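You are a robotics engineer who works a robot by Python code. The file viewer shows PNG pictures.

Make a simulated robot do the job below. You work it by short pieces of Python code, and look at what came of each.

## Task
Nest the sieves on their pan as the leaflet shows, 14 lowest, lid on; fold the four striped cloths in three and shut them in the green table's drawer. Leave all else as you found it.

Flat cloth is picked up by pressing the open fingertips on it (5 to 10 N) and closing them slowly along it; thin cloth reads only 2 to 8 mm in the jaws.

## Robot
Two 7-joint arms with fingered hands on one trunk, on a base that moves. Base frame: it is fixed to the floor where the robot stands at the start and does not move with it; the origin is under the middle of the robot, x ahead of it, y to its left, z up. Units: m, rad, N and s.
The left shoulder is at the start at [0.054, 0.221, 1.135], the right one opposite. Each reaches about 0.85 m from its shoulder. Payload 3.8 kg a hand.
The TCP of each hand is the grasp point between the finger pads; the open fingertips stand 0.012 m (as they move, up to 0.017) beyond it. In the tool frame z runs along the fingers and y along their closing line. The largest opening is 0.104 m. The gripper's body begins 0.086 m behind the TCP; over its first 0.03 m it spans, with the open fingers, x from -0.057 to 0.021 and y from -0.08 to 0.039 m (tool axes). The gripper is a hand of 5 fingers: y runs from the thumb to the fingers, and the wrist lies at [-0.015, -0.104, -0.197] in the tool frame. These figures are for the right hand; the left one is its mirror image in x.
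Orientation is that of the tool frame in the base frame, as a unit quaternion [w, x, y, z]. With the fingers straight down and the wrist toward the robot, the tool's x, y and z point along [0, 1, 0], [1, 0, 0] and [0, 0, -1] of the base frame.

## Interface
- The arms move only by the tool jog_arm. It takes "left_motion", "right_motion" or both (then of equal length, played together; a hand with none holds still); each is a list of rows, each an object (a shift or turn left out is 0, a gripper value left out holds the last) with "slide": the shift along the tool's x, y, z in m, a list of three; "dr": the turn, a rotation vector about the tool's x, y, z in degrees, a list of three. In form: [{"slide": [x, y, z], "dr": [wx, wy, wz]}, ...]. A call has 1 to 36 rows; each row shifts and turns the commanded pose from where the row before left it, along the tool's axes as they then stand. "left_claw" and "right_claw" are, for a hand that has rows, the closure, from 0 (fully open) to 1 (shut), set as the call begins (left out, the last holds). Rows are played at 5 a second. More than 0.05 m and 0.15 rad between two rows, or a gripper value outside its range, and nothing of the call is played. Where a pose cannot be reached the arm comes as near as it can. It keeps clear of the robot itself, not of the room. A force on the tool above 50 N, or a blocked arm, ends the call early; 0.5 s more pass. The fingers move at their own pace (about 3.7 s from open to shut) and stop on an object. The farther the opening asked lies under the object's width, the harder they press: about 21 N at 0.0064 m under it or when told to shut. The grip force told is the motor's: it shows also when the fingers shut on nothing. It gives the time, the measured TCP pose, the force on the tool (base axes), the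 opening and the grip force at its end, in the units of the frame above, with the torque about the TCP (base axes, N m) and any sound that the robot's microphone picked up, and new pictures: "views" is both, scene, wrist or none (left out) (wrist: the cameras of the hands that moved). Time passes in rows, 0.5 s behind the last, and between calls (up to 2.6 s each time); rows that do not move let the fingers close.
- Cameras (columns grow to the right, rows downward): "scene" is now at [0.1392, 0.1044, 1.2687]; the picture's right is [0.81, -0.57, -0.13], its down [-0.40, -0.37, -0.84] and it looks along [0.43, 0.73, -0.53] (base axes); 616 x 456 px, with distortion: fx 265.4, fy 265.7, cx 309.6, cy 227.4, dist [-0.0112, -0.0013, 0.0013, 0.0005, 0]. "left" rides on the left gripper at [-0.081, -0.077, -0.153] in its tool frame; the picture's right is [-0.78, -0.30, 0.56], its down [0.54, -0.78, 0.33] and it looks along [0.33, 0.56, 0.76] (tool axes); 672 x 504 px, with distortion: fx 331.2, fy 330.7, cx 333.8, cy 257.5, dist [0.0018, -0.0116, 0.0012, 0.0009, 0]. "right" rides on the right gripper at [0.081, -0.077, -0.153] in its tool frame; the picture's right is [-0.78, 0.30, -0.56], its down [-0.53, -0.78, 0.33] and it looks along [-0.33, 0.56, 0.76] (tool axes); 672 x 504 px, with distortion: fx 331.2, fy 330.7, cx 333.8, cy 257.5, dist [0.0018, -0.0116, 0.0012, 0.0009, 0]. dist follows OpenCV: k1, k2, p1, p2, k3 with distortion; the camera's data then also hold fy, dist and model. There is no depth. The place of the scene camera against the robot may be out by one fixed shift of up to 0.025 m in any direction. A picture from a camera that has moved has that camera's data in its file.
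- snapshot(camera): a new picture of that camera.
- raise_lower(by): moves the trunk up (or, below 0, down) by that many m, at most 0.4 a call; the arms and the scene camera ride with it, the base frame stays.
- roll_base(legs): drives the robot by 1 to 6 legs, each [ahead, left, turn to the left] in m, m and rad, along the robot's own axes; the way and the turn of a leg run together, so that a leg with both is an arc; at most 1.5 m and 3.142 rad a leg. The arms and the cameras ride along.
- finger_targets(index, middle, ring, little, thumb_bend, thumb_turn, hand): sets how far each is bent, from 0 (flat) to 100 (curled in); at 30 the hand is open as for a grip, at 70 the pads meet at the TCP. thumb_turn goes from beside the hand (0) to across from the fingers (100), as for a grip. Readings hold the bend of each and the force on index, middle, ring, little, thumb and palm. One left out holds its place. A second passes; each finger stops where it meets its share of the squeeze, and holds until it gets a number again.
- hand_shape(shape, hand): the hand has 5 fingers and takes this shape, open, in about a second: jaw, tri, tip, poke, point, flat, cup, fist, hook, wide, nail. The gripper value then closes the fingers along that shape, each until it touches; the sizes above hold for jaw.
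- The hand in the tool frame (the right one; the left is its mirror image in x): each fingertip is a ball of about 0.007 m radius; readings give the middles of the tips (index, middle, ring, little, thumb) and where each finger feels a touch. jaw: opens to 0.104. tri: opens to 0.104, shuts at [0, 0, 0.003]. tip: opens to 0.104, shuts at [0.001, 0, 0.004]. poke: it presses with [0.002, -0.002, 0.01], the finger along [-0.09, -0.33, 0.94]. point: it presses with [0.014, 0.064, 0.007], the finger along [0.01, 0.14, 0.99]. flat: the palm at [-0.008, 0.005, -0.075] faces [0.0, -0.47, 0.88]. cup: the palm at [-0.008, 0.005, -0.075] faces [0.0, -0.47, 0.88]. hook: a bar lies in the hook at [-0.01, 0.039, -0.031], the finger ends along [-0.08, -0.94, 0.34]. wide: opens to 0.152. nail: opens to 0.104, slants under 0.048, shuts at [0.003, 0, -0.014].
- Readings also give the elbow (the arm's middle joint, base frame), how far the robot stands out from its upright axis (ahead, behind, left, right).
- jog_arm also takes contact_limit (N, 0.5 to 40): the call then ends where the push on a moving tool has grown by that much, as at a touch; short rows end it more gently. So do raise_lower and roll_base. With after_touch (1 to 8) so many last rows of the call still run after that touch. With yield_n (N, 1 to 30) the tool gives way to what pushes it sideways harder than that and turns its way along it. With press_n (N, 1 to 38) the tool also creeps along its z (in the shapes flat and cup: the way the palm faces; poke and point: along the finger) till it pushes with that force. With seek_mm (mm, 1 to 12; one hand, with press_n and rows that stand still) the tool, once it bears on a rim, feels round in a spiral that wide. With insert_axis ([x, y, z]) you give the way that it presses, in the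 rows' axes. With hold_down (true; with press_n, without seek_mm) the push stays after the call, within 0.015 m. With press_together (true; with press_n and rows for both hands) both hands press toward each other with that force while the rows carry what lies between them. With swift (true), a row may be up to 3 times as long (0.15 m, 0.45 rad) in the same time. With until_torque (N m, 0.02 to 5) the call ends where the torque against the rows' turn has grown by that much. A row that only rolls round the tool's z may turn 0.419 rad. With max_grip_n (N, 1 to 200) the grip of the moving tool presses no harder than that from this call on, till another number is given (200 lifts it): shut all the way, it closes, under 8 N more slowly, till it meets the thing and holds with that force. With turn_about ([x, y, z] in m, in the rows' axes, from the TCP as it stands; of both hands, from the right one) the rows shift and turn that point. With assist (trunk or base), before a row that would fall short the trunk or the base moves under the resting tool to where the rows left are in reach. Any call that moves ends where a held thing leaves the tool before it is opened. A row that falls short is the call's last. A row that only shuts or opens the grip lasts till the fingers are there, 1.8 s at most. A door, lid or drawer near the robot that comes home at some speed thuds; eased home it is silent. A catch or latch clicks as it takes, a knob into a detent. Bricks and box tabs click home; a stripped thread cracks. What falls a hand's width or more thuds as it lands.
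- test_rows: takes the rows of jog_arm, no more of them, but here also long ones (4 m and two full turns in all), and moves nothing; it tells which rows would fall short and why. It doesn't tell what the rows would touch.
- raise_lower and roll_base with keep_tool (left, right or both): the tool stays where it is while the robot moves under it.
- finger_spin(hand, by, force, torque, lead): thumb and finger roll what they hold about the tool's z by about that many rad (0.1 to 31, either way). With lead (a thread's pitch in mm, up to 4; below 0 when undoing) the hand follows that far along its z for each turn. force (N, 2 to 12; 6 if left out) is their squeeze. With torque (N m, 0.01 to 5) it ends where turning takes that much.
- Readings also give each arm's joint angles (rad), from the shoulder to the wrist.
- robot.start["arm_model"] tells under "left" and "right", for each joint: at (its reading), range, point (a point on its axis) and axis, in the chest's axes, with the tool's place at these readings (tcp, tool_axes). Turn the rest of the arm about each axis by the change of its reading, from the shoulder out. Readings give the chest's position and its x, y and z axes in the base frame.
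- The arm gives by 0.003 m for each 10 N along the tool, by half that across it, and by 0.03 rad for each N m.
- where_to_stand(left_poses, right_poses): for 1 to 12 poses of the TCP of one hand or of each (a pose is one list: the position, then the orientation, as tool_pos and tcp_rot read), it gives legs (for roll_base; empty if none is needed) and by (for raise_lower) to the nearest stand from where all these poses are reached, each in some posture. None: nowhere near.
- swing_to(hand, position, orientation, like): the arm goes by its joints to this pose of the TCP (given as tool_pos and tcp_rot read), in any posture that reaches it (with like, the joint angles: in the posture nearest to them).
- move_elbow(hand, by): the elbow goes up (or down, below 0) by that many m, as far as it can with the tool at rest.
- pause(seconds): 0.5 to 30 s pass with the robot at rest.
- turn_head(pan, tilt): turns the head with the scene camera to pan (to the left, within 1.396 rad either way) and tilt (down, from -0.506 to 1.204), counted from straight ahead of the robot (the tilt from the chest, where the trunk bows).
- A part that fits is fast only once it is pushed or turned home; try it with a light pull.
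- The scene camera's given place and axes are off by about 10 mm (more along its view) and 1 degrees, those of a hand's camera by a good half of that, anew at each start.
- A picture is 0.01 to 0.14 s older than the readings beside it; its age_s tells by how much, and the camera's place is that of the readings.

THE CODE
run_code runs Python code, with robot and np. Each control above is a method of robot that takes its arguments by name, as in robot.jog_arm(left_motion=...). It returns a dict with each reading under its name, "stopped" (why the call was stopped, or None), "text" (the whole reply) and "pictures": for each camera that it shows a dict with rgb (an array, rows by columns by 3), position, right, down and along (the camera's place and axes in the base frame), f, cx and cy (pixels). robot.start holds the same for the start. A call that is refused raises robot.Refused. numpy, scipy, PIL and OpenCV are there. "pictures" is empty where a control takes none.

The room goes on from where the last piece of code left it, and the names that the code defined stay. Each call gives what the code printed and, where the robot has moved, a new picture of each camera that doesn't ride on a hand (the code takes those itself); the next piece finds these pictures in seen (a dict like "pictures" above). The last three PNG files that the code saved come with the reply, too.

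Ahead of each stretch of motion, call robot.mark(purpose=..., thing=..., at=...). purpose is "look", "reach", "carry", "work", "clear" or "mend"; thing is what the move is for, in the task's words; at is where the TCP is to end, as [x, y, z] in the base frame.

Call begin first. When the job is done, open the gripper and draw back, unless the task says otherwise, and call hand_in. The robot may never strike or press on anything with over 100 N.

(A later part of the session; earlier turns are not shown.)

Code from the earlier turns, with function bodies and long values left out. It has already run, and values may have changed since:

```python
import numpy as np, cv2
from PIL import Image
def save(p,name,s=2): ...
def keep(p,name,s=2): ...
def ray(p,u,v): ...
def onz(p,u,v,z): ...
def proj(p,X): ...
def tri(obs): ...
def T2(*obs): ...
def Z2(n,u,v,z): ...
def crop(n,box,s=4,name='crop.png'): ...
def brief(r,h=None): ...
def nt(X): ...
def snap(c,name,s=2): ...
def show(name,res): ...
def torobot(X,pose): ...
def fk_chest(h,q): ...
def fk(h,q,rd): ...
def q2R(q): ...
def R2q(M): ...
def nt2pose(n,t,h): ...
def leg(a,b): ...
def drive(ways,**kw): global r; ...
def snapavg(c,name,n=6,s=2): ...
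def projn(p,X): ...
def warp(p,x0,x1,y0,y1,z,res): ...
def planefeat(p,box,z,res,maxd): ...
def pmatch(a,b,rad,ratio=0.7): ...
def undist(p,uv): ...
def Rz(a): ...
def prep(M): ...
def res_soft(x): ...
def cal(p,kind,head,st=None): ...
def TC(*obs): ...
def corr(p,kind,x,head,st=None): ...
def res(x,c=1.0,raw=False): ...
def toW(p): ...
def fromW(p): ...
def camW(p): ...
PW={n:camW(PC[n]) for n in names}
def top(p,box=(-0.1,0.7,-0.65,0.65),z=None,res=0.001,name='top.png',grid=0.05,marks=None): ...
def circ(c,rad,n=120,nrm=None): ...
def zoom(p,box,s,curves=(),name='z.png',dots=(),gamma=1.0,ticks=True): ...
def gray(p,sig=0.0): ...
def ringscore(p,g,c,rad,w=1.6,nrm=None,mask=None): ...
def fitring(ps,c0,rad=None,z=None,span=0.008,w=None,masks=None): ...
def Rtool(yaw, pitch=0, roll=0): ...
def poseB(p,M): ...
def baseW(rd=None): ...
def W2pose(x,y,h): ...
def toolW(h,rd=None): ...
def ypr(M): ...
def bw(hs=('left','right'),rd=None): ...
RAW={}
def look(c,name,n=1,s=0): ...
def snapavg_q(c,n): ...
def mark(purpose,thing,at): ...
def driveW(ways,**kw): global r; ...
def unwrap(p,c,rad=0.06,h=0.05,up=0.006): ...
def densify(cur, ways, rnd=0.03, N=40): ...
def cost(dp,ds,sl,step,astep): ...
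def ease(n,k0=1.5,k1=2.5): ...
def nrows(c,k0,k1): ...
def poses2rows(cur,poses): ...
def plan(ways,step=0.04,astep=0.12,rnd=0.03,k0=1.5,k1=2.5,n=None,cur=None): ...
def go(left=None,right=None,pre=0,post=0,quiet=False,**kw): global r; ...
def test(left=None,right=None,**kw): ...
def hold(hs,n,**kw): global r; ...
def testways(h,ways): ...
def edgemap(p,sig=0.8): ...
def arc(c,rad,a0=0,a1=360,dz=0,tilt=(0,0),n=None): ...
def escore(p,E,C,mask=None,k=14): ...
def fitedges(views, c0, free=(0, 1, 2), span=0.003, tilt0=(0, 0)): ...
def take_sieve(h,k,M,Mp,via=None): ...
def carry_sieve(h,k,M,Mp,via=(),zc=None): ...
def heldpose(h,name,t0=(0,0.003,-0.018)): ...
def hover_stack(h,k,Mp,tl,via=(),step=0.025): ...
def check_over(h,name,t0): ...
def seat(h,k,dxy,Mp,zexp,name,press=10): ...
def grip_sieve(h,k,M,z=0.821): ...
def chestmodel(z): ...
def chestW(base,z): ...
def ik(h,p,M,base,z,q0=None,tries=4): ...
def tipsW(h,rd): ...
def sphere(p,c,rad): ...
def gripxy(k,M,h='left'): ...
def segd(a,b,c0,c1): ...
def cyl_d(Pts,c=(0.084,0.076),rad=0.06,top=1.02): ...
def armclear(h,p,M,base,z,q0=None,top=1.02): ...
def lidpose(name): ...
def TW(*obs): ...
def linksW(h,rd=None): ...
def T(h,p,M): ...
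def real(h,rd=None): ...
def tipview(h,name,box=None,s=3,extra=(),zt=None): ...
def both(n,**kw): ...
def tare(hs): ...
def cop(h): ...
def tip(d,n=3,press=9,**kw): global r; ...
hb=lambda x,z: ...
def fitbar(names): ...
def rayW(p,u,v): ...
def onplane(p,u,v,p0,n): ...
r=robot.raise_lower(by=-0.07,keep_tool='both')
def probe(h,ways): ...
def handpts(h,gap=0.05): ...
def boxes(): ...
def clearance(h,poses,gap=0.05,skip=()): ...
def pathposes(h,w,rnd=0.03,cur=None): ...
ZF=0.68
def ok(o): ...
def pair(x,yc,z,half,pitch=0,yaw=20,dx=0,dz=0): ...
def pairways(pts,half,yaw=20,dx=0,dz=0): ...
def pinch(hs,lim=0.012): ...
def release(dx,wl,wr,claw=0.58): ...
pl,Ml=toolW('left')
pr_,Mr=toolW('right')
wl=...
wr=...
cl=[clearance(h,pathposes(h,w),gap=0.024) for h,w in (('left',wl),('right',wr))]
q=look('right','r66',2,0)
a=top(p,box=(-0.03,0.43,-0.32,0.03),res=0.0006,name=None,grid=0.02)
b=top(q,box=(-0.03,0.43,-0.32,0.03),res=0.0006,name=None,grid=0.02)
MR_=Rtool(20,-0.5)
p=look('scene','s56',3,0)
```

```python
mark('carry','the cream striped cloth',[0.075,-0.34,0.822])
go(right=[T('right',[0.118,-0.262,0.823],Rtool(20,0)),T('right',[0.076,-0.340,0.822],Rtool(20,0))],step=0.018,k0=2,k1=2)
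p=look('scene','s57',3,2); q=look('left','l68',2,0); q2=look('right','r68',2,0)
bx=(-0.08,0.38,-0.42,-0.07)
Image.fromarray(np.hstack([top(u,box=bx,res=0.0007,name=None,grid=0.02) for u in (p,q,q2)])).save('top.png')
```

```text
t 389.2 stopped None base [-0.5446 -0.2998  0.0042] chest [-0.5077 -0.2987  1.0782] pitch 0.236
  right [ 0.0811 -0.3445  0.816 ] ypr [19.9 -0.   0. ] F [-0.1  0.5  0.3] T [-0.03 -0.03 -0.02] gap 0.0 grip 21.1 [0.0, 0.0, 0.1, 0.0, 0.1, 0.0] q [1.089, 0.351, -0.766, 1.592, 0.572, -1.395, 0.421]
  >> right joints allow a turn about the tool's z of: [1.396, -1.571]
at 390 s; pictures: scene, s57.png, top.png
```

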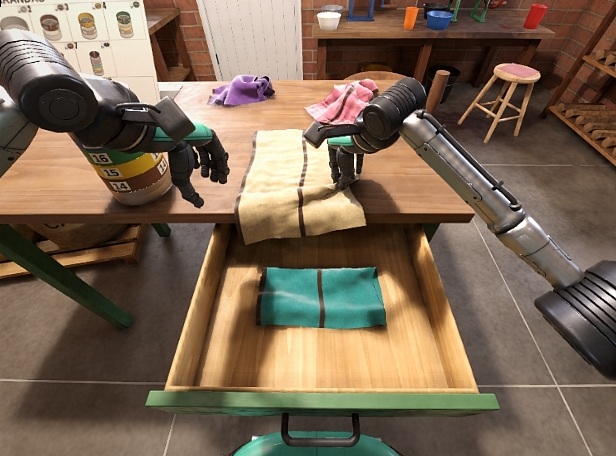

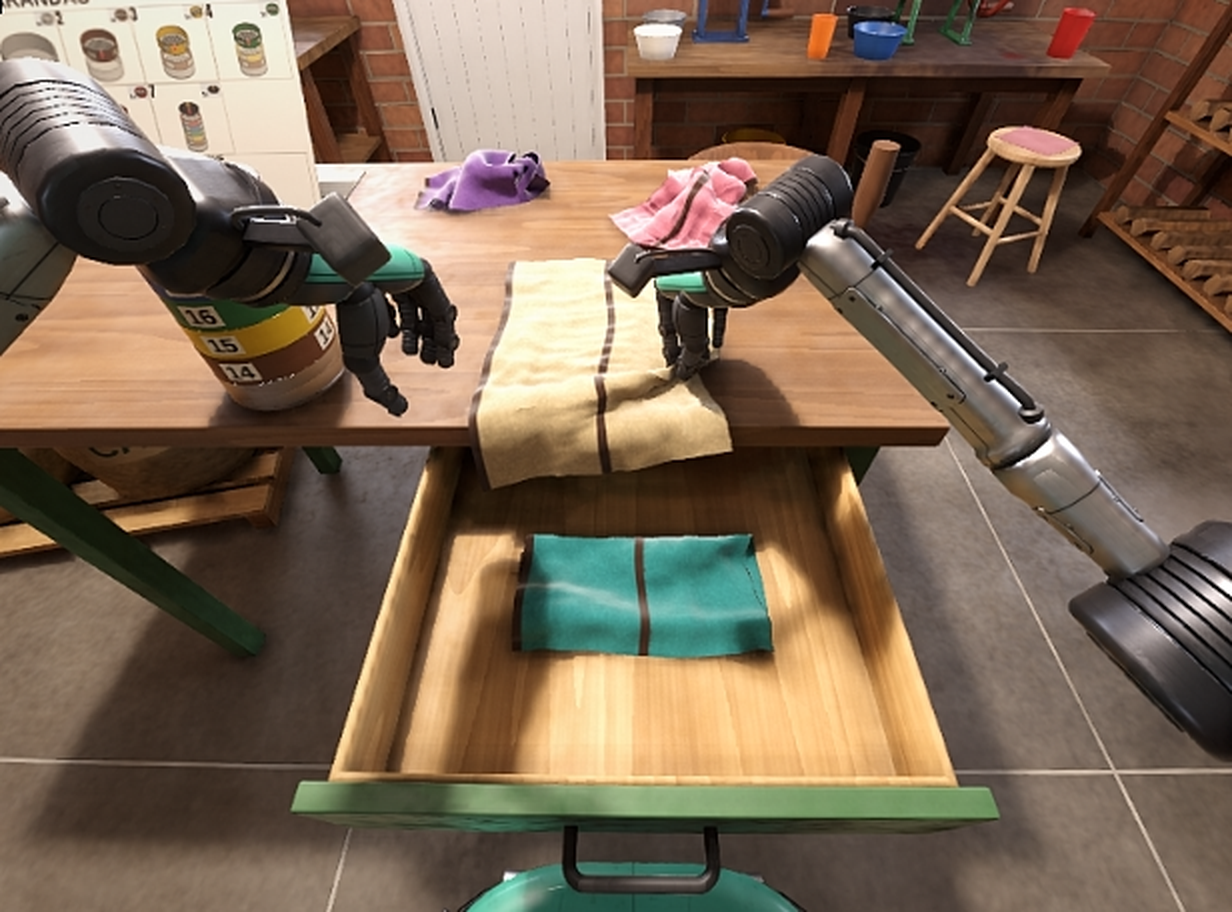

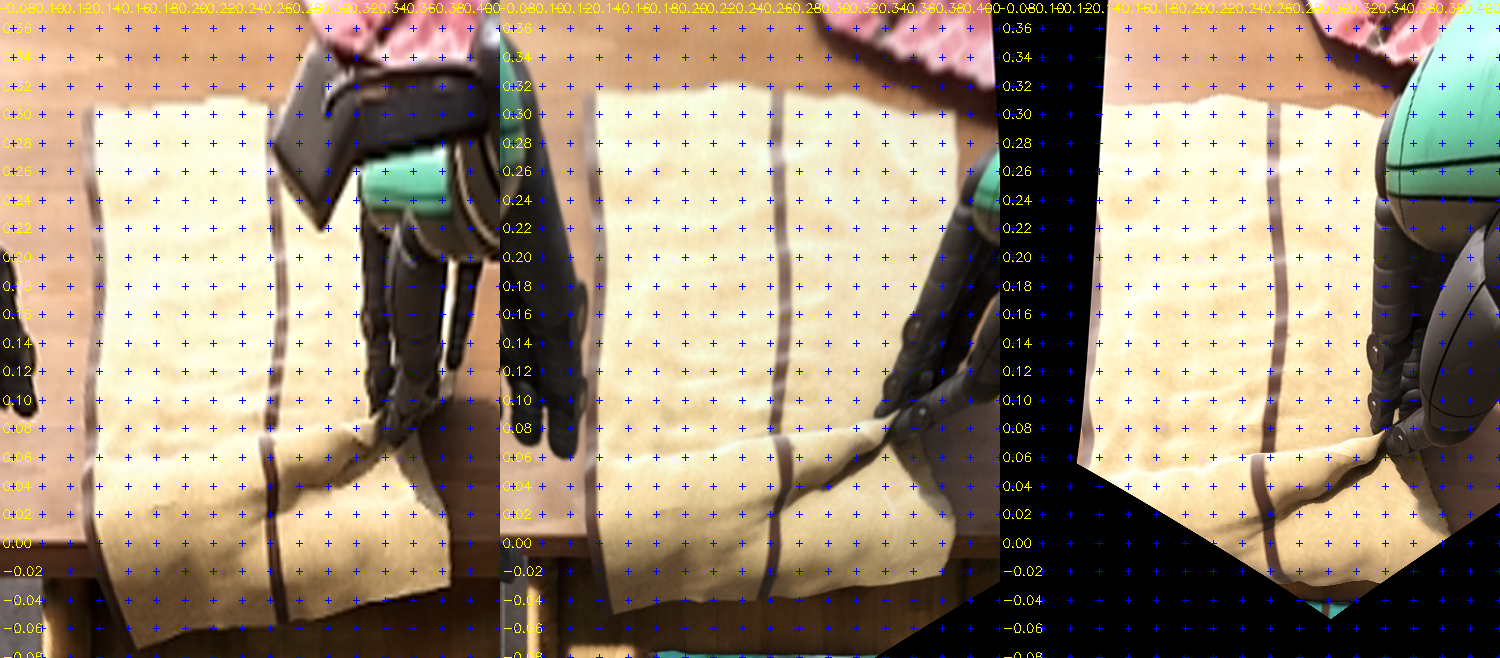

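```python
ML_=Rtool(-20,-0.3)
mark('reach','the cream striped cloth',[0.06,-0.145,0.815])
wl=[T('left',[0.052,-0.143,0.862],ML_),T('left',[0.061,-0.145,0.8205],ML_)]
print(clearance('left',pathposes('left',wl)), armclear('left',*wl[-1],baseW(),1.079,r['left_joint angles']))
if ok(test(left=wl)):
    go(left=wl,rnd=0.02,step=0.03)
    a=tipview('left','l69')
    pinch(['left'])
    Image.fromarray(np.hstack([a,tipview('left','l70')])).save('z1.png')
    print(real('left'),real('right'))
```

```text
{'top': (0.001, 60, 0), 'front': (0.24, 0, 3), 'lw': (0.061, 60, 1), 'rw': (0.334, 60, 4), 'stack': np.float64(0.099)} {'err': 0.0, 'q': array([ 0.99,  0.65, -0.68,  1.76,  0.77, -1.34,  0.34]), 'elbow': array([-0.286,  0.084,  0.909]), 'fore': np.float64(0.11), 'wrist': np.float64(0.099), 'cam': np.float64(0.215)}
5 rows: every row is in reach
left fingertips at the last pose, as now bent (base frame): [[0.81, 0.807, 0.81], [0.809, 0.79, 0.81], [0.807, 0.773, 0.814], [0.804, 0.759, 0.826], [0.868, 0.796, 0.812]]
t 392.0 stopped None base [-0.5446 -0.2998  0.0042] chest [-0.5076 -0.2989  1.0782] pitch 0.236
  left [ 0.0594 -0.1479  0.8141] ypr [-20.2  -0.5  -0. ] F [ 0.8 -0.3  0.3] T [0.06 0.13 0.  ] gap 0.0428 grip 0.0 [0.0, 0.1, 0.1, 0.1, 0.0, 0.1] q [1.011, 0.665, -0.703, 1.761, 0.782, -1.33, 0.353]
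  >> left joints allow a turn about the tool's z of: [2.094, -2.793]
t 393.0 stopped None base [-0.5446 -0.2998  0.0042] chest [-0.5083 -0.2988  1.0785] pitch 0.235
  left [ 0.0601 -0.1481  0.8107] ypr [-20.1  -0.    0. ] F [1.  0.8 9.2] T [0.05 0.09 0.  ] gap 0.0432 grip 0.1 [0.0, 0.0, 0.1, 0.0, 0.0, 0.0] q [1.0, 0.667, -0.703, 1.759, 0.773, -1.312, 0.351]
  >> left_mean force: [-0.87, -0.42, 4.98]
  >> right_mean force: [0.08, -0.08, 0.43]
  >> left joints allow a turn about the tool's z of: [2.094, -2.793]
left F [0.1963 1.0869 8.9   ] centre of pressure in tool x,y (mm) [-1.   4.7] gap 0.0432
t 397.2 stopped None base [-0.5446 -0.2998  0.0042] chest [-0.5085 -0.2988  1.0784] pitch 0.235
  left [ 0.0597 -0.1481  0.811 ] ypr [-20.2  -0.1  -0.1] F [-1.1 -0.3  8.8] T [0.05 0.1  0.02] gap 0.0 grip 21.0 [0.0, 0.0, 0.1, 0.1, 0.0, 0.1] q [1.002, 0.667, -0.703, 1.758, 0.775, -1.314, 0.351]
  >> left_mean force: [0.95, 0.54, 8.74]
  >> right_mean force: [0.34, -0.54, 0.38]
  >> left joints allow a turn about the tool's z of: [2.094, -2.793]
left [[-0.0072, 0.0093, 0.0039], [0.012, 0.0041, 0.005], [0.0283, 0.0005, 0.0003], [0.0428, 0.0025, -0.0123], [-0.0008, -0.005, 0.0025]]
[ 0.0607 -0.1453  0.817 ] [ 0.0758 -0.3402  0.8177]
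at 397 s; pictures: scene, z1.png
```

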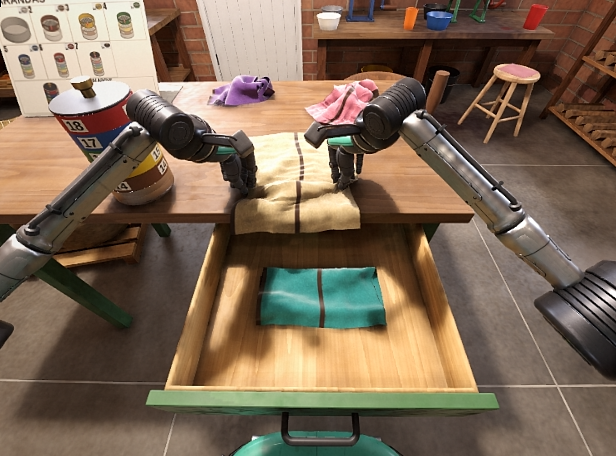

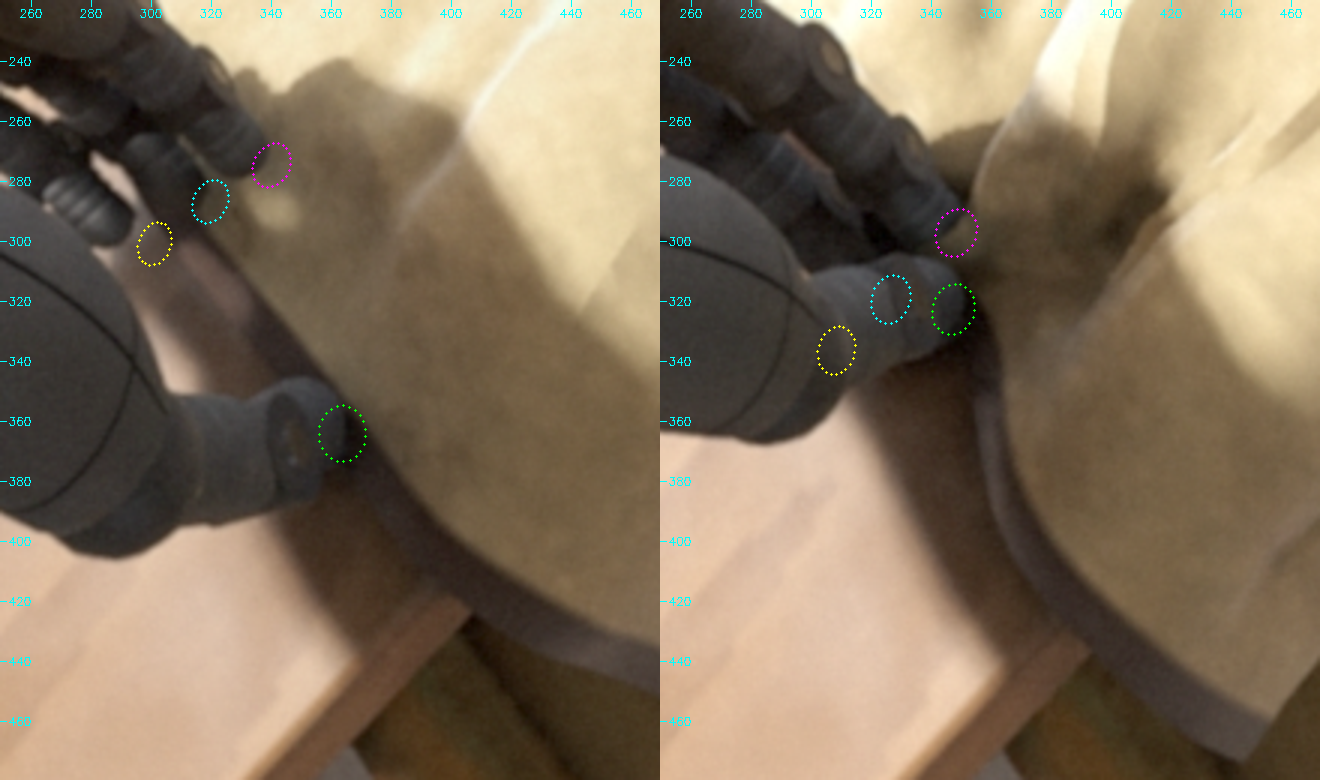

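```python
yc=-0.245; half=0.099
W_=pairways([(0.072,yc,0.865,0),(0.10,yc-0.015,0.96,8),(0.085,yc-0.04,1.08,18)],half)
mark('carry','the cream striped cloth',[-0.065,-0.30,0.715])
if ok(test(**W_,step=0.028)):
    go(**W_,step=0.026,k0=3,k1=3)
    for h in ('left','right'): print(h,r[h+'_fingertips'])
    p=look('scene','s58',3,2)
    a=look('left','l71',2,0); b=look('right','r71',2,0)
    Image.fromarray((255*(np.hstack([RAW['l71'][0]['rgb'],RAW['r71'][0]['rgb']])/255.)**0.8).astype(np.uint8)).save('z1.png')
```

```text
12 rows: every row is in reach
left fingertips at the last pose, as now bent (base frame): [[0.792, 0.84, 1.067], [0.795, 0.82, 1.065], [0.799, 0.804, 1.068], [0.799, 0.789, 1.08], [0.805, 0.833, 1.063]]
right fingertips at the last pose, as now bent (base frame): [[0.748, 1.016, 1.076], [0.736, 1.032, 1.075], [0.728, 1.045, 1.078], [0.721, 1.058, 1.091], [0.754, 1.03, 1.072]]
t 400.3 stopped None base [-0.5446 -0.2998  0.0042] chest [-0.5076 -0.2987  1.0784] pitch 0.236
  left [ 0.0871 -0.1899  1.0683] ypr [-19.6  17.4   0.2] F [ 0.8 -1.1  0. ] T [0.07 0.11 0.02] gap 0.0 grip 21.5 [0.1, 0.0, 0.0, 0.0, 0.0, 0.0] q [1.433, 0.517, -0.597, 1.756, 0.808, -1.524, 0.414]
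  right [ 0.0919 -0.3884  1.0787] ypr [20.2 17.5 -0.1] F [-0.2 -0.3  0.1] T [0.09 0.01 0.06] gap 0.0 grip 20.9 [0.1, 0.0, 0.0, 0.1, 0.0, 0.0] q [1.426, 0.396, -0.532, 1.71, 0.721, -1.583, 0.365]
  >> left joints allow a turn about the tool's z of: [1.92, -2.443]
  >> right joints allow a turn about the tool's z of: [2.443, -1.92]
left [[-0.0082, 0.0092, 0.0036], [0.012, 0.0041, 0.005], [0.0283, 0.0005, 0.0003], [0.0428, 0.0025, -0.0123], [-0.0006, -0.004, 0.0019]]
right [[0.0068, 0.0004, 0.0027], [-0.0126, -0.0004, 0.0043], [-0.0278, -0.0001, 0.0014], [-0.0433, 0.0023, -0.0122], [0.0002, -0.0134, 0.0031]]
at 401 s; pictures: scene, s58.png, z1.png
```

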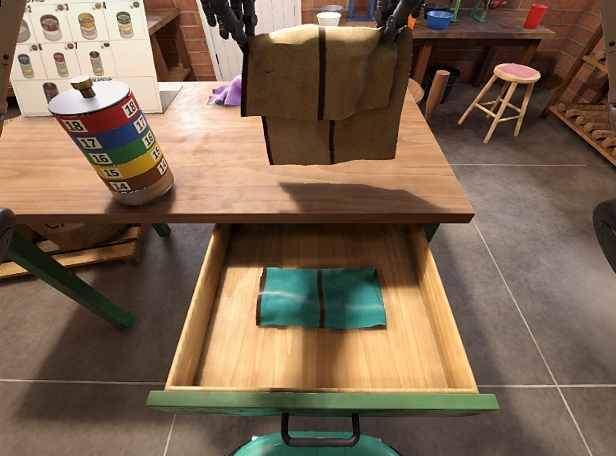

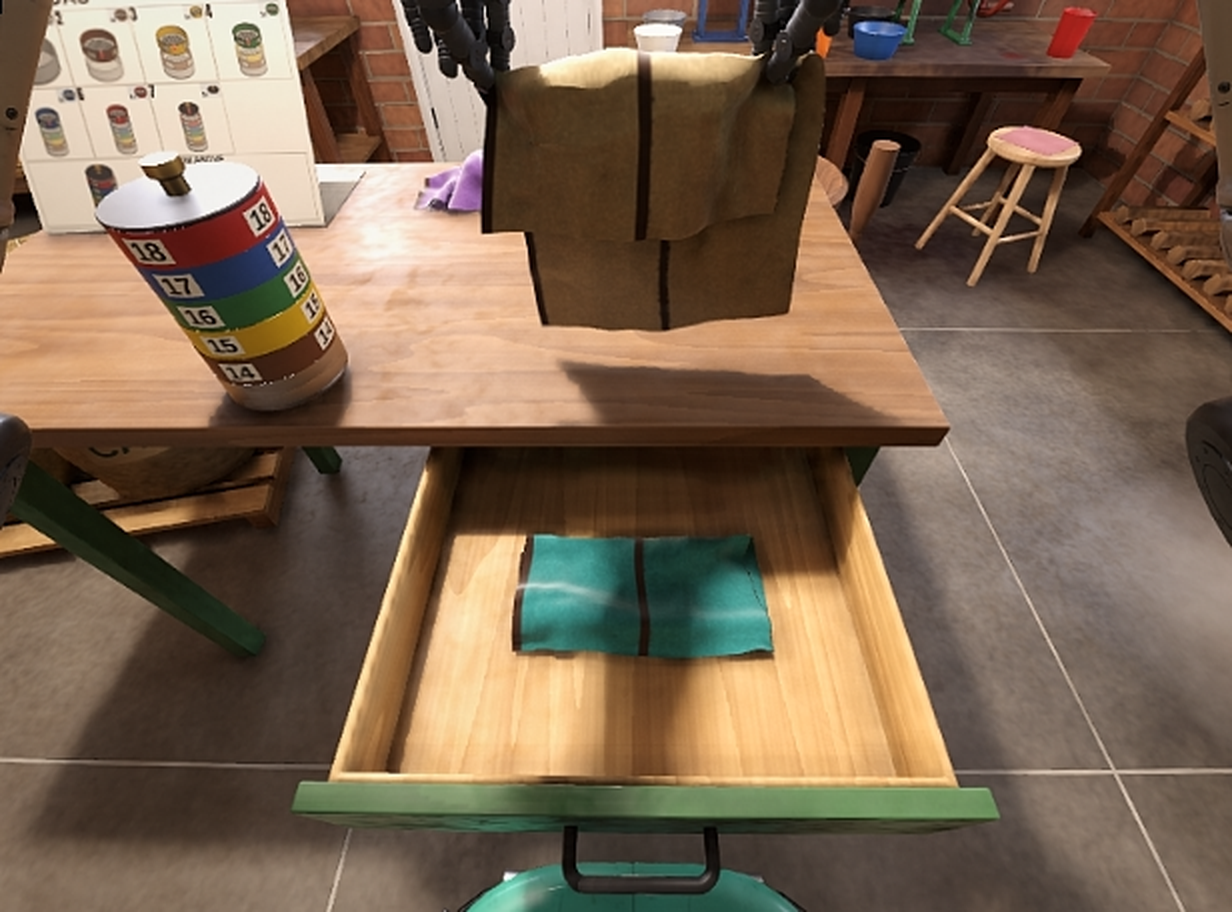

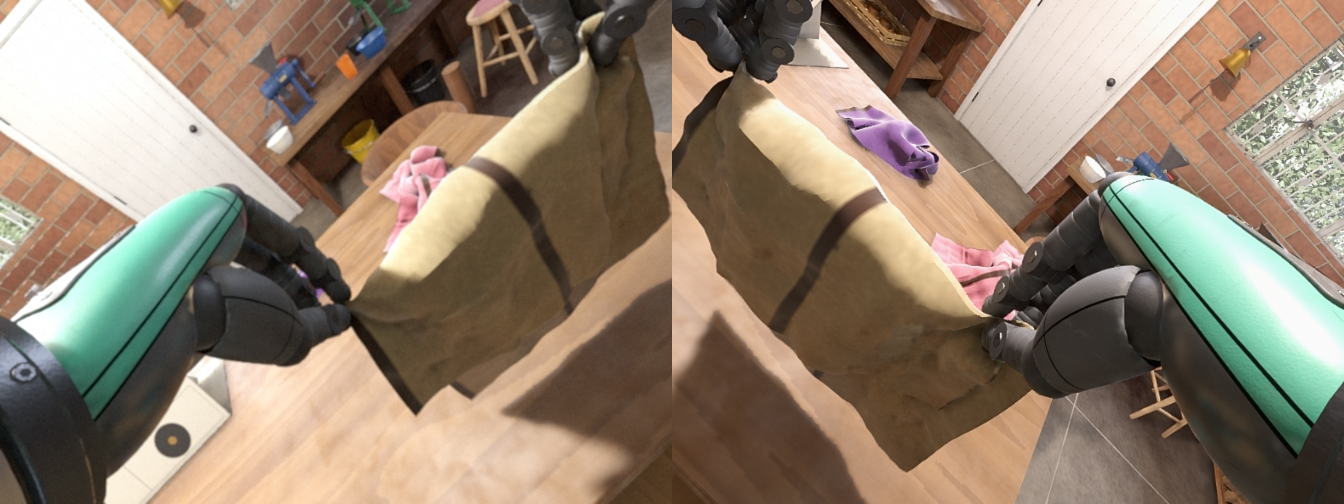

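```python
print('long l',TW(('s58',271,162.5),('l71',471,399)))
print('long m',TW(('s58',332.5,164.5),('r71',143,373)))
print('long r',TW(('s58',394.5,156),('l71',671,218)))
print('short l',TW(('s58',241,116.5),('l71',416,415)))
print('short m',TW(('s58',320,119.5),('l71',568,312),('r71',105,330)))
print('short r',TW(('s58',387.5,106.5),('r71',235,471)))
print(real('left'),real('right'))
for uv in [(271,162.5),(332.5,164.5),(394.5,156)]: print(onplane(PW['s58'],*uv,[0.09,0,0],np.array([1.,0,0])))
```

```text
long l (array([ 0.1127, -0.1953,  0.8382]), [0.0021, 0.0021])
long m (array([ 0.0988, -0.3249,  0.8442]), [0.002, 0.002])
long r (array([ 0.0918, -0.4435,  0.8657]), [0.0049, 0.0049])
short l (array([ 0.0709, -0.1659,  0.9626]), [0.0005, 0.0005])
short m (array([ 0.0523, -0.2946,  0.9623]), [0.0048, 0.0068, 0.003])
short r (array([ 0.0348, -0.4028,  0.9964]), [0.0066, 0.0066])
[ 0.0864 -0.1865  1.074 ] [ 0.087  -0.3843  1.0787]
[ 0.09   -0.2018  0.8554]
[ 0.09   -0.326   0.8501]
[ 0.09   -0.4465  0.8703]
at 401 s; pictures: none, as the robot has not moved
```

```python
driveW([(-0.62,-0.30,0)]); bw(['left','right'])
yc=-0.279; Zs=ZF+0.014; Lh=0.23
W_=pairways([(-0.042,yc,1.065,18),(-0.045,yc,0.99,14),(-0.030,yc,Zs+Lh+0.02,12)],half,dz=-0.006)
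if ok(test(**W_,step=0.025)):
    go(**W_,step=0.025,k0=3,k1=3,post=2)
    p=look('scene','s59',3,0); zoom(p,(170,110,460,310),4,[],name='z2.png',gamma=0.7)
    a=look('left','l72',2,0); b=look('right','r72',2,0)
    Image.fromarray((255*(np.hstack([RAW['l72'][0]['rgb'],RAW['r72'][0]['rgb']])/255.)**0.7).astype(np.uint8)).save('z1.png')
    for uv in [(271,162.5)]: pass
```

```text
t 403.5 stopped None base [-0.6209 -0.2979  0.0002] chest [-0.5816 -0.2988  1.0785] pitch 0.237
  left [ 0.0129 -0.1922  1.0668] ypr [-20.   17.6   0.2] F [ 0.9 -1.   0.2] T [0.07 0.15 0.01] gap 0.0 grip 20.9 [0.0, 0.0, 0.1, 0.0, 0.0, 0.0] q [1.429, 0.52, -0.597, 1.761, 0.805, -1.52, 0.414]
  right [ 0.0168 -0.3904  1.0777] ypr [20.  17.7 -0.1] F [ 0.  -0.7  0.3] T [0.11 0.04 0.11] gap 0.0 grip 21.4 [0.0, 0.1, 0.0, 0.1, 0.1, 0.0] q [1.424, 0.396, -0.534, 1.716, 0.717, -1.58, 0.367]
9 rows: every row is in reach
left fingertips at the last pose, as now bent (base frame): [[0.907, 0.865, 0.943], [0.911, 0.845, 0.942], [0.914, 0.829, 0.945], [0.912, 0.814, 0.957], [0.92, 0.857, 0.942]]
right fingertips at the last pose, as now bent (base frame): [[0.862, 1.041, 0.935], [0.851, 1.057, 0.934], [0.843, 1.07, 0.937], [0.834, 1.083, 0.95], [0.869, 1.054, 0.933]]
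t 406.4 stopped None base [-0.6209 -0.2979  0.0002] chest [-0.5828 -0.2987  1.0784] pitch 0.236
  left [-0.0306 -0.1829  0.9444] ypr [-19.7  12.   -0.1] F [ 0.6 -1.1  0.2] T [0.07 0.11 0.01] gap 0.0 grip 20.9 [0.0, 0.0, 0.0, 0.0, 0.0, 0.0] q [1.114, 0.654, -0.604, 1.991, 0.752, -1.447, 0.487]
  right [-0.0261 -0.3819  0.9387] ypr [20.1 12.2 -0.1] F [-0.2 -0.1  0. ] T [ 0.11 -0.04  0.05] gap 0.0 grip 21.3 [0.1, 0.1, 0.0, 0.0, 0.0, 0.1] q [1.087, 0.496, -0.593, 1.951, 0.627, -1.499, 0.457]
  >> left_mean force: [-1.08, 1.03, 0.07]
  >> right_mean force: [0.23, 0.15, 0.28]
  >> left joints allow a turn about the tool's z of: [3.316, -2.443]
  >> right joints allow a turn about the tool's z of: [0.873, -3.316]
at 407 s; pictures: scene, z2.png, z1.png
```

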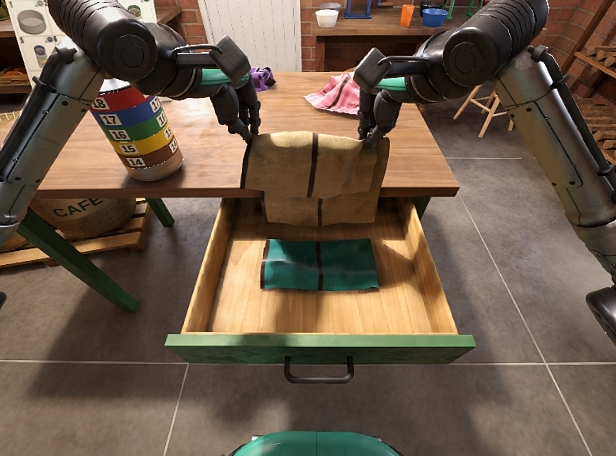

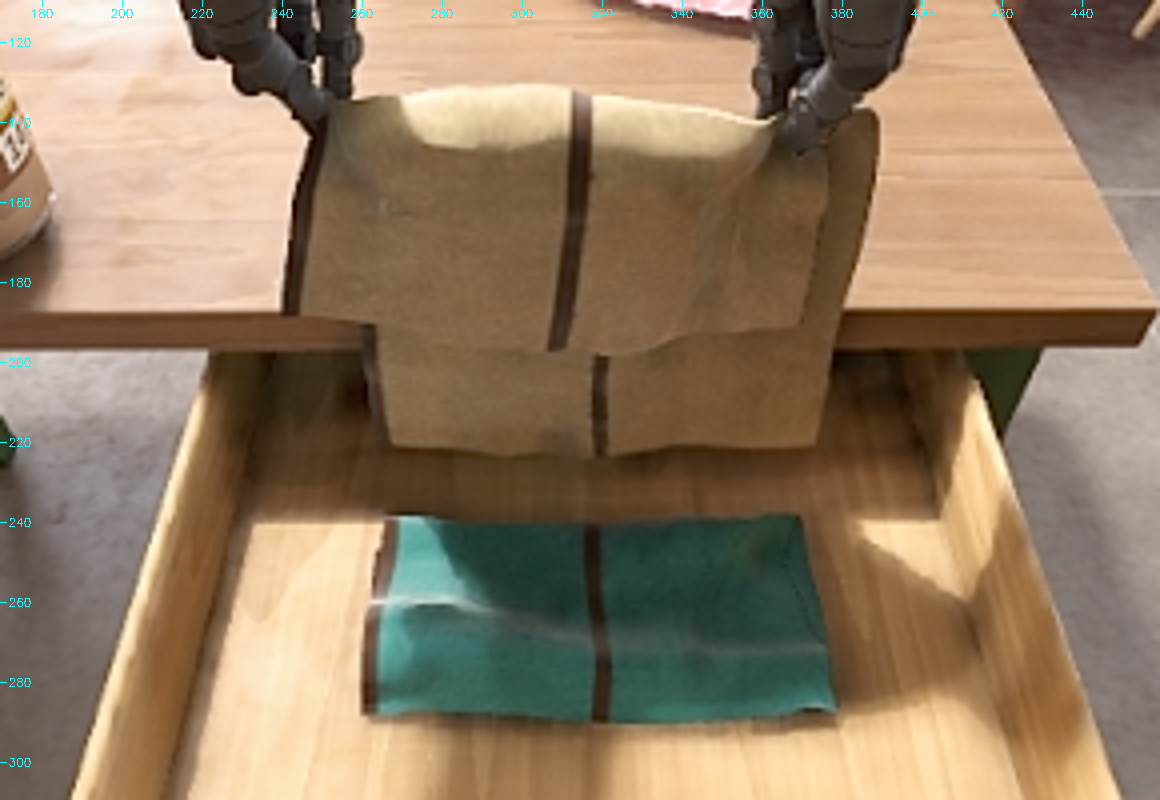

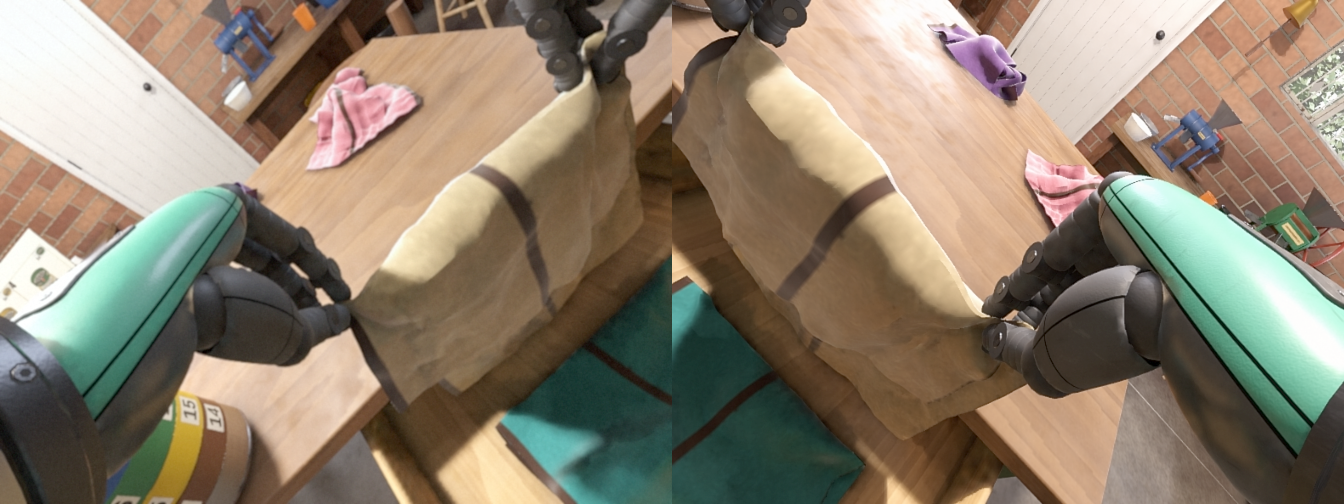

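```python
W_=pairways([(-0.050,yc,Zs+0.237,12),(-0.098,yc,Zs+0.211,11),(-0.130,yc,Zs+0.180,10),(-0.168,yc-0.004,Zs+0.136,9)],half,dz=-0.005)
mark('work','the cream striped cloth',[-0.065,yc,Zs+0.026])
if ok(test(**W_,step=0.017,rnd=0.02)):
    go(**W_,step=0.017,rnd=0.02,k0=1,k1=2)
    p=look('scene','s60',3,0); zoom(p,(170,150,460,350),4,[],name='z2.png',gamma=0.8)
    a=look('left','l73',2,0); b=look('right','r73',2,0)
    Image.fromarray((255*(np.hstack([RAW['l73'][0]['rgb'],RAW['r73'][0]['rgb']])/255.)**0.7).astype(np.uint8)).save('z1.png')
```

```text
13 rows: every row is in reach
left fingertips at the last pose, as now bent (base frame): [[1.039, 0.905, 0.826], [1.042, 0.885, 0.826], [1.046, 0.869, 0.829], [1.043, 0.854, 0.841], [1.052, 0.897, 0.826]]
right fingertips at the last pose, as now bent (base frame): [[0.994, 1.082, 0.821], [0.982, 1.098, 0.82], [0.974, 1.11, 0.823], [0.965, 1.123, 0.836], [1.0, 1.095, 0.819]]
t 409.9 stopped None base [-0.6209 -0.2979  0.0002] chest [-0.583  -0.2986  1.0788] pitch 0.235
  left [-0.1682 -0.1863  0.8294] ypr [-20.    9.2   0.2] F [ 0.8 -1.4  0.2] T [0.09 0.12 0.02] gap 0.0 grip 21.1 [0.1, 0.1, 0.0, 0.0, 0.0, 0.0] q [0.639, 0.92, -0.635, 2.457, 0.525, -1.34, 0.74]
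  right [-0.1631 -0.3859  0.8236] ypr [19.9  8.6  0.1] F [-0.4  0.   0.3] T [ 0.08 -0.04  0.04] gap 0.0 grip 20.6 [0.1, 0.0, 0.0, 0.1, 0.1, 0.1] q [0.618, 0.728, -0.642, 2.407, 0.426, -1.44, 0.665]
  >> left joints allow a turn about the tool's z of: [4.014, -0.873]
  >> right joints allow a turn about the tool's z of: [1.222, -4.014]
at 410 s; pictures: scene, z2.png, z1.png
```

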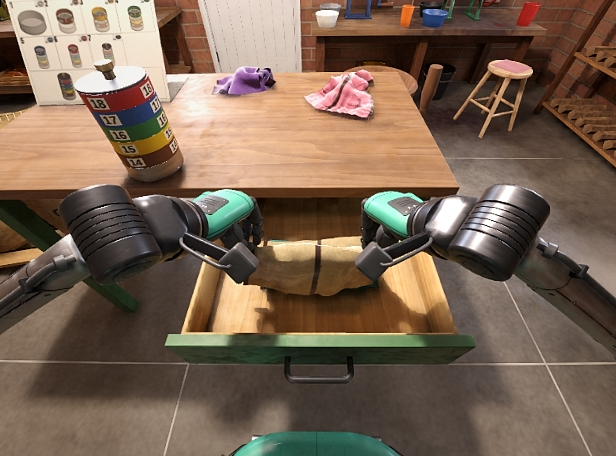

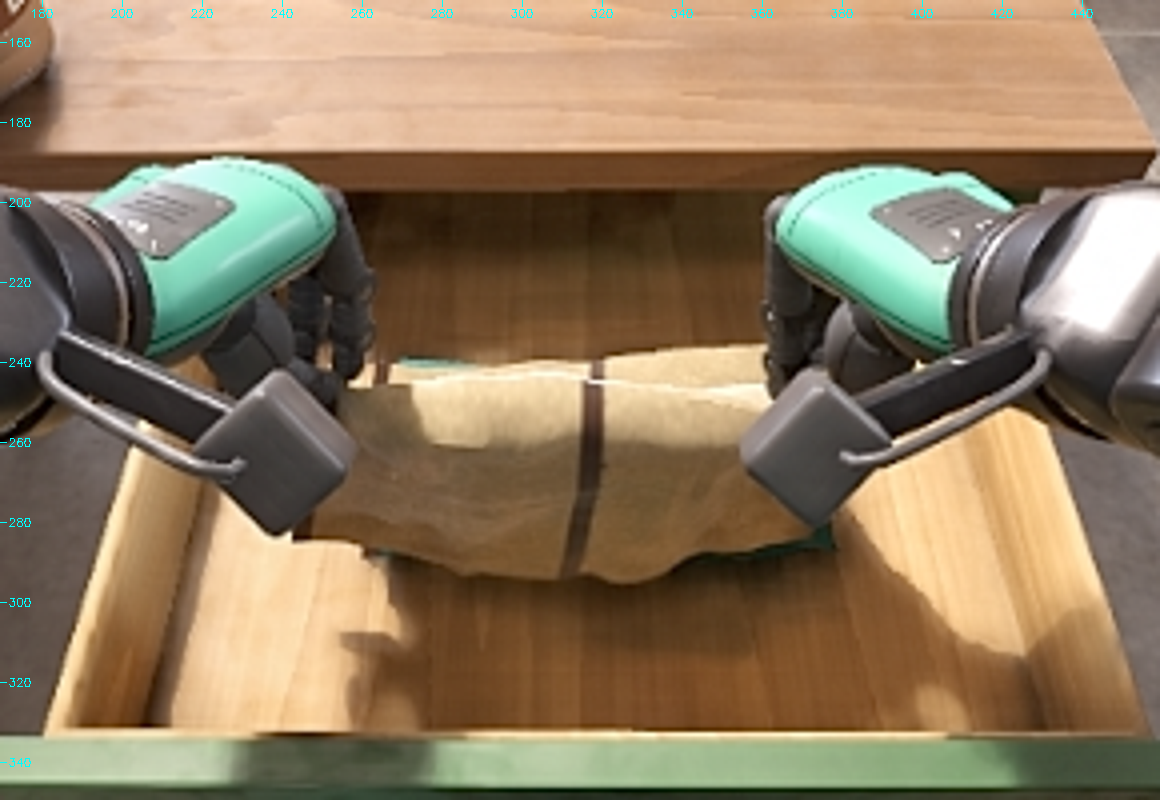

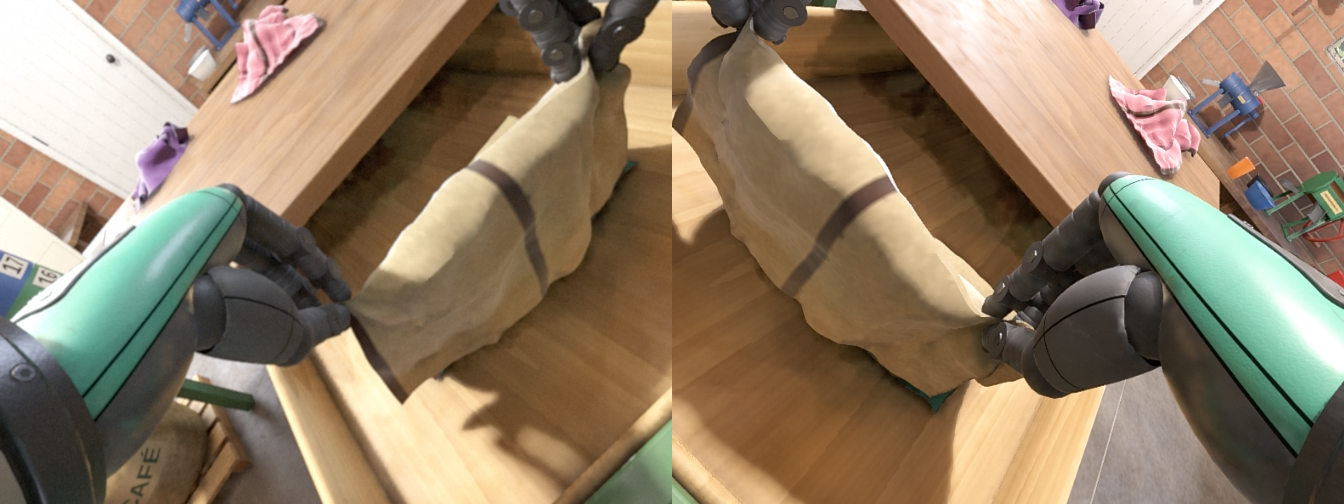

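```python
p=PW['s60']; E=[onz(p,*uv,Zs+0.008) for uv in [(272,240.5),(318.5,239.5),(358,236)]]; print(np.round(E,4))
xe=-0.068
W_=pairways([(-0.174,yc-0.012,Zs+0.126,8),(-0.132,yc-0.012,Zs+0.100,9),(-0.102,yc-0.008,Zs+0.072,10),(xe,yc-0.004,Zs+0.027,12)],half,dz=-0.002)
cl=[clearance(h,pathposes(h,W_[h],0.006),gap=0.024) for h in W_]; print(cl)
if ok(test(**W_,step=0.015,rnd=0.006)) and min(c['top'][0] for c in cl)>0.004:
    go(**W_,step=0.015,rnd=0.006,k0=1.5,k1=2)
    p=look('scene','s61',3,0); zoom(p,(170,150,460,350),4,[],name='z2.png',gamma=0.9)
    a=look('left','l74',2,0); b=look('right','r74',2,0)
    Image.fromarray((255*(np.hstack([RAW['l74'][0]['rgb'],RAW['r74'][0]['rgb']])/255.)**0.8).astype(np.uint8)).save('z1.png')
```

```text
[[-0.0655 -0.1958  0.702 ]
 [-0.0628 -0.3013  0.702 ]
 [-0.0529 -0.3919  0.702 ]]
[{'top': (0.013, 70, 6), 'front': (0.09, 15, 3), 'lw': (0.049, 70, 11), 'rw': (0.268, 70, 13), 'stack': np.float64(0.182)}, {'top': (0.008, 70, 6), 'front': (0.096, 18, 3), 'lw': (0.246, 70, 13), 'rw': (0.067, 70, 11), 'stack': np.float64(0.387)}]
13 rows: every row is in reach
left fingertips at the last pose, as now bent (base frame): [[0.942, 0.88, 0.714], [0.945, 0.859, 0.713], [0.949, 0.843, 0.716], [0.947, 0.828, 0.729], [0.955, 0.872, 0.714]]
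right fingertips at the last pose, as now bent (base frame): [[0.897, 1.055, 0.717], [0.885, 1.071, 0.716], [0.877, 1.084, 0.719], [0.869, 1.096, 0.732], [0.903, 1.068, 0.714]]
t 413.5 stopped None base [-0.6209 -0.2979  0.0002] chest [-0.5831 -0.2987  1.0785] pitch 0.236
  left [-0.0682 -0.1881  0.717 ] ypr [-20.4  11.7  -0.1] F [ 0.7 -1.   0.3] T [0.1  0.12 0.03] gap 0.0 grip 21.1 [0.0, 0.0, 0.1, 0.0, 0.1, 0.1] q [0.648, 0.745, -0.771, 1.967, 0.38, -0.953, 0.595]
  right [-0.063  -0.3863  0.7203] ypr [19.9 12.4 -0. ] F [-0.  -0.4  0.5] T [0.08 0.03 0.07] gap 0.0 grip 20.7 [0.1, 0.0, 0.0, 0.1, 0.0, 0.0] q [0.621, 0.618, -0.73, 1.941, 0.311, -1.009, 0.55]
  >> left joints allow a turn about the tool's z of: [3.491, -2.094]
  >> right joints allow a turn about the tool's z of: [2.094, -3.491]
at 414 s; pictures: scene, z2.png, z1.png
```

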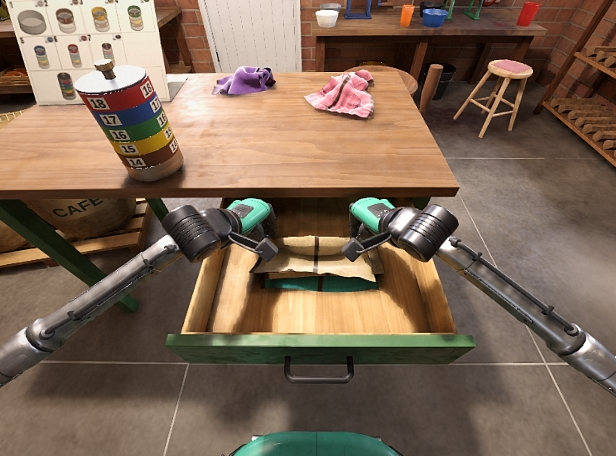

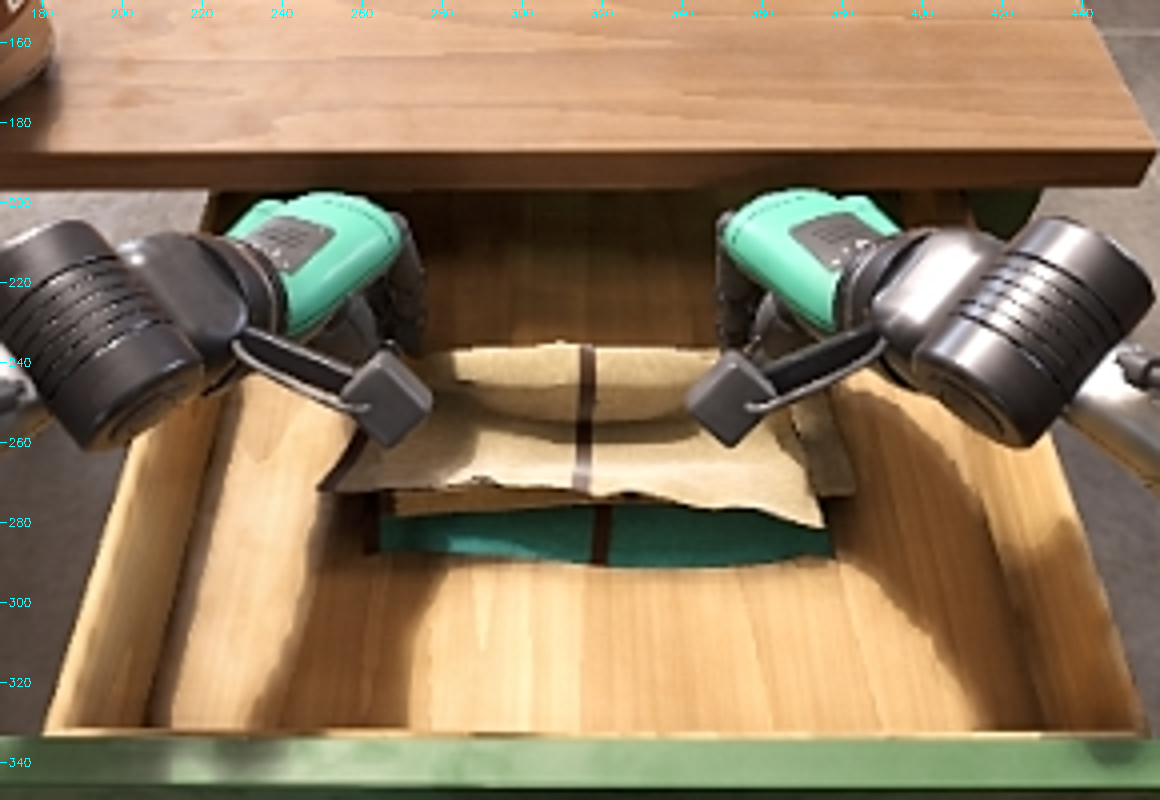

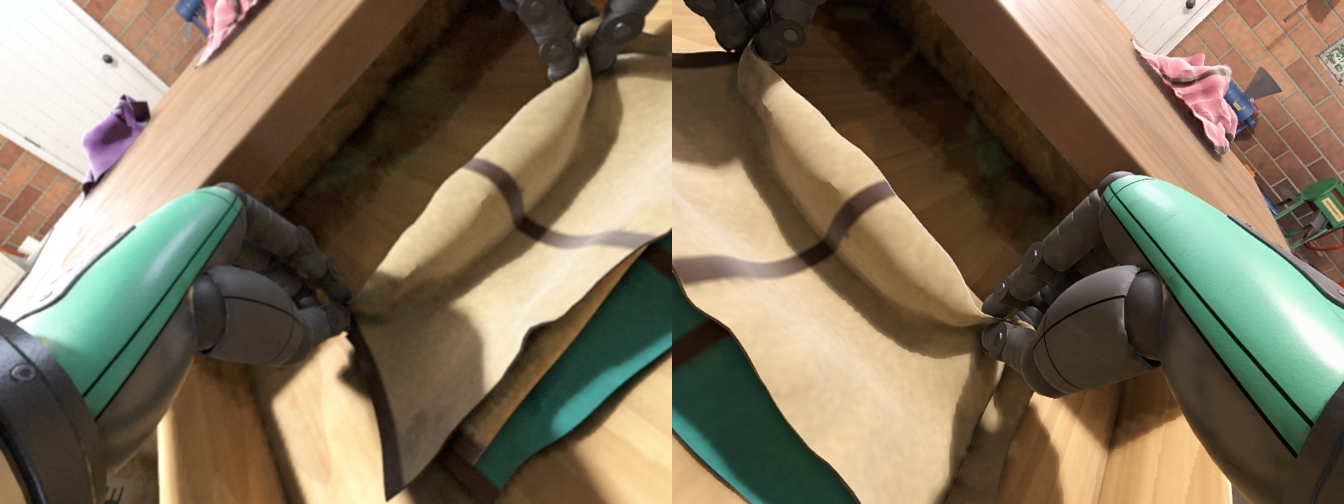

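```python
print('flap mid',TW(('s61',314.5,272.5),('l74',652,239)))
print('flap left',TW(('s61',249,272),('l74',387,500)))
print('fold left',TW(('s61',266,278.5),('l74',476,460)))
print('valley mid',TW(('s61',315.5,255),('l74',521,222),('r74',160,240)))
print('apex mid',TW(('s61',316.3,236),('l74',472,163),('r74',215,187)))
print(real('left'),real('right'))
```

```text
flap mid (array([-0.1597, -0.2917,  0.7222]), [0.0004, 0.0004])
flap left (array([-0.158 , -0.1603,  0.7226]), [0.0015, 0.0015])
fold left (array([-0.1627, -0.192 ,  0.7029]), [0.001, 0.001])
valley mid (array([-0.0945, -0.2937,  0.6883]), [0.0014, 0.0011, 0.0024])
apex mid (array([-0.0746, -0.2958,  0.7275]), [0.0013, 0.0008, 0.0006])
[-0.0683 -0.1848  0.7229] [-0.0678 -0.3822  0.7206]
at 414 s; pictures: none, as the robot has not moved
```

```python
W_=pairways([(-0.056,yc-0.004,Zs+0.021,22)],half+0.001)
cl=[clearance(h,pathposes(h,W_[h],0.006),gap=0.024) for h in W_]; print(cl)
if ok(test(**W_,n=3)) and min(c['top'][0] for c in cl)>0.006:
    go(**W_,n=3,contact_limit=8)
    mark('clear','the cream striped cloth',[-0.10,yc,0.86])
    pl,Ml=toolW('left'); pr_,Mr=toolW('right')
    go(left=[(pl+[0.003,0,0.003],Ml)],right=[(pr_+[0.003,0,0.003],Mr)],n=4,left_claw=0.8,right_claw=0.8,quiet=True)
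    pl,Ml=toolW('left'); pr_,Mr=toolW('right')
    wl=[(pl+[-0.004,0,0.02],Ml),(pl+[-0.025,0,0.05],Ml),T('left',[-0.10,-0.185,0.85],Rtool(-20,12))]
    wr=[(pr_+[-0.004,0,0.02],Mr),(pr_+[-0.025,0,0.05],Mr),T('right',[-0.10,-0.39,0.85],Rtool(20,12))]
    cl=[clearance(h,pathposes(h,w),gap=0.022) for h,w in (('left',wl),('right',wr))]; print(cl)
    if ok(test(left=wl,right=wr)) and min(c['top'][0] for c in cl)>0.004:
        go(left=wl,right=wr,k0=2.5)
    p=look('scene','s62',4,0); zoom(p,(170,150,460,350),4,[],name='z2.png',gamma=0.9)
    look('left','l75',2,0); look('right','r75',2,0)
    Image.fromarray((255*(np.hstack([RAW['l75'][0]['rgb'],RAW['r75'][0]['rgb']])/255.)**0.8).astype(np.uint8)).save('z1.png')
```

```text
[{'top': (0.01, 40, 6), 'front': (0.061, 40, 12), 'lw': (0.029, 40, 11), 'rw': (0.268, 33, 13), 'stack': np.float64(0.177)}, {'top': (0.004, 37, 6), 'front': (0.068, 40, 12), 'lw': (0.246, 0, 13), 'rw': (0.051, 40, 11), 'stack': np.float64(0.388)}]
3 rows: every row is in reach
left fingertips at the last pose, as now bent (base frame): [[0.929, 0.874, 0.709], [0.933, 0.854, 0.707], [0.937, 0.838, 0.709], [0.937, 0.823, 0.721], [0.942, 0.867, 0.706]]
right fingertips at the last pose, as now bent (base frame): [[0.885, 1.052, 0.712], [0.873, 1.068, 0.711], [0.865, 1.081, 0.714], [0.859, 1.095, 0.727], [0.891, 1.065, 0.707]]
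at 414 s; pictures: scene
```

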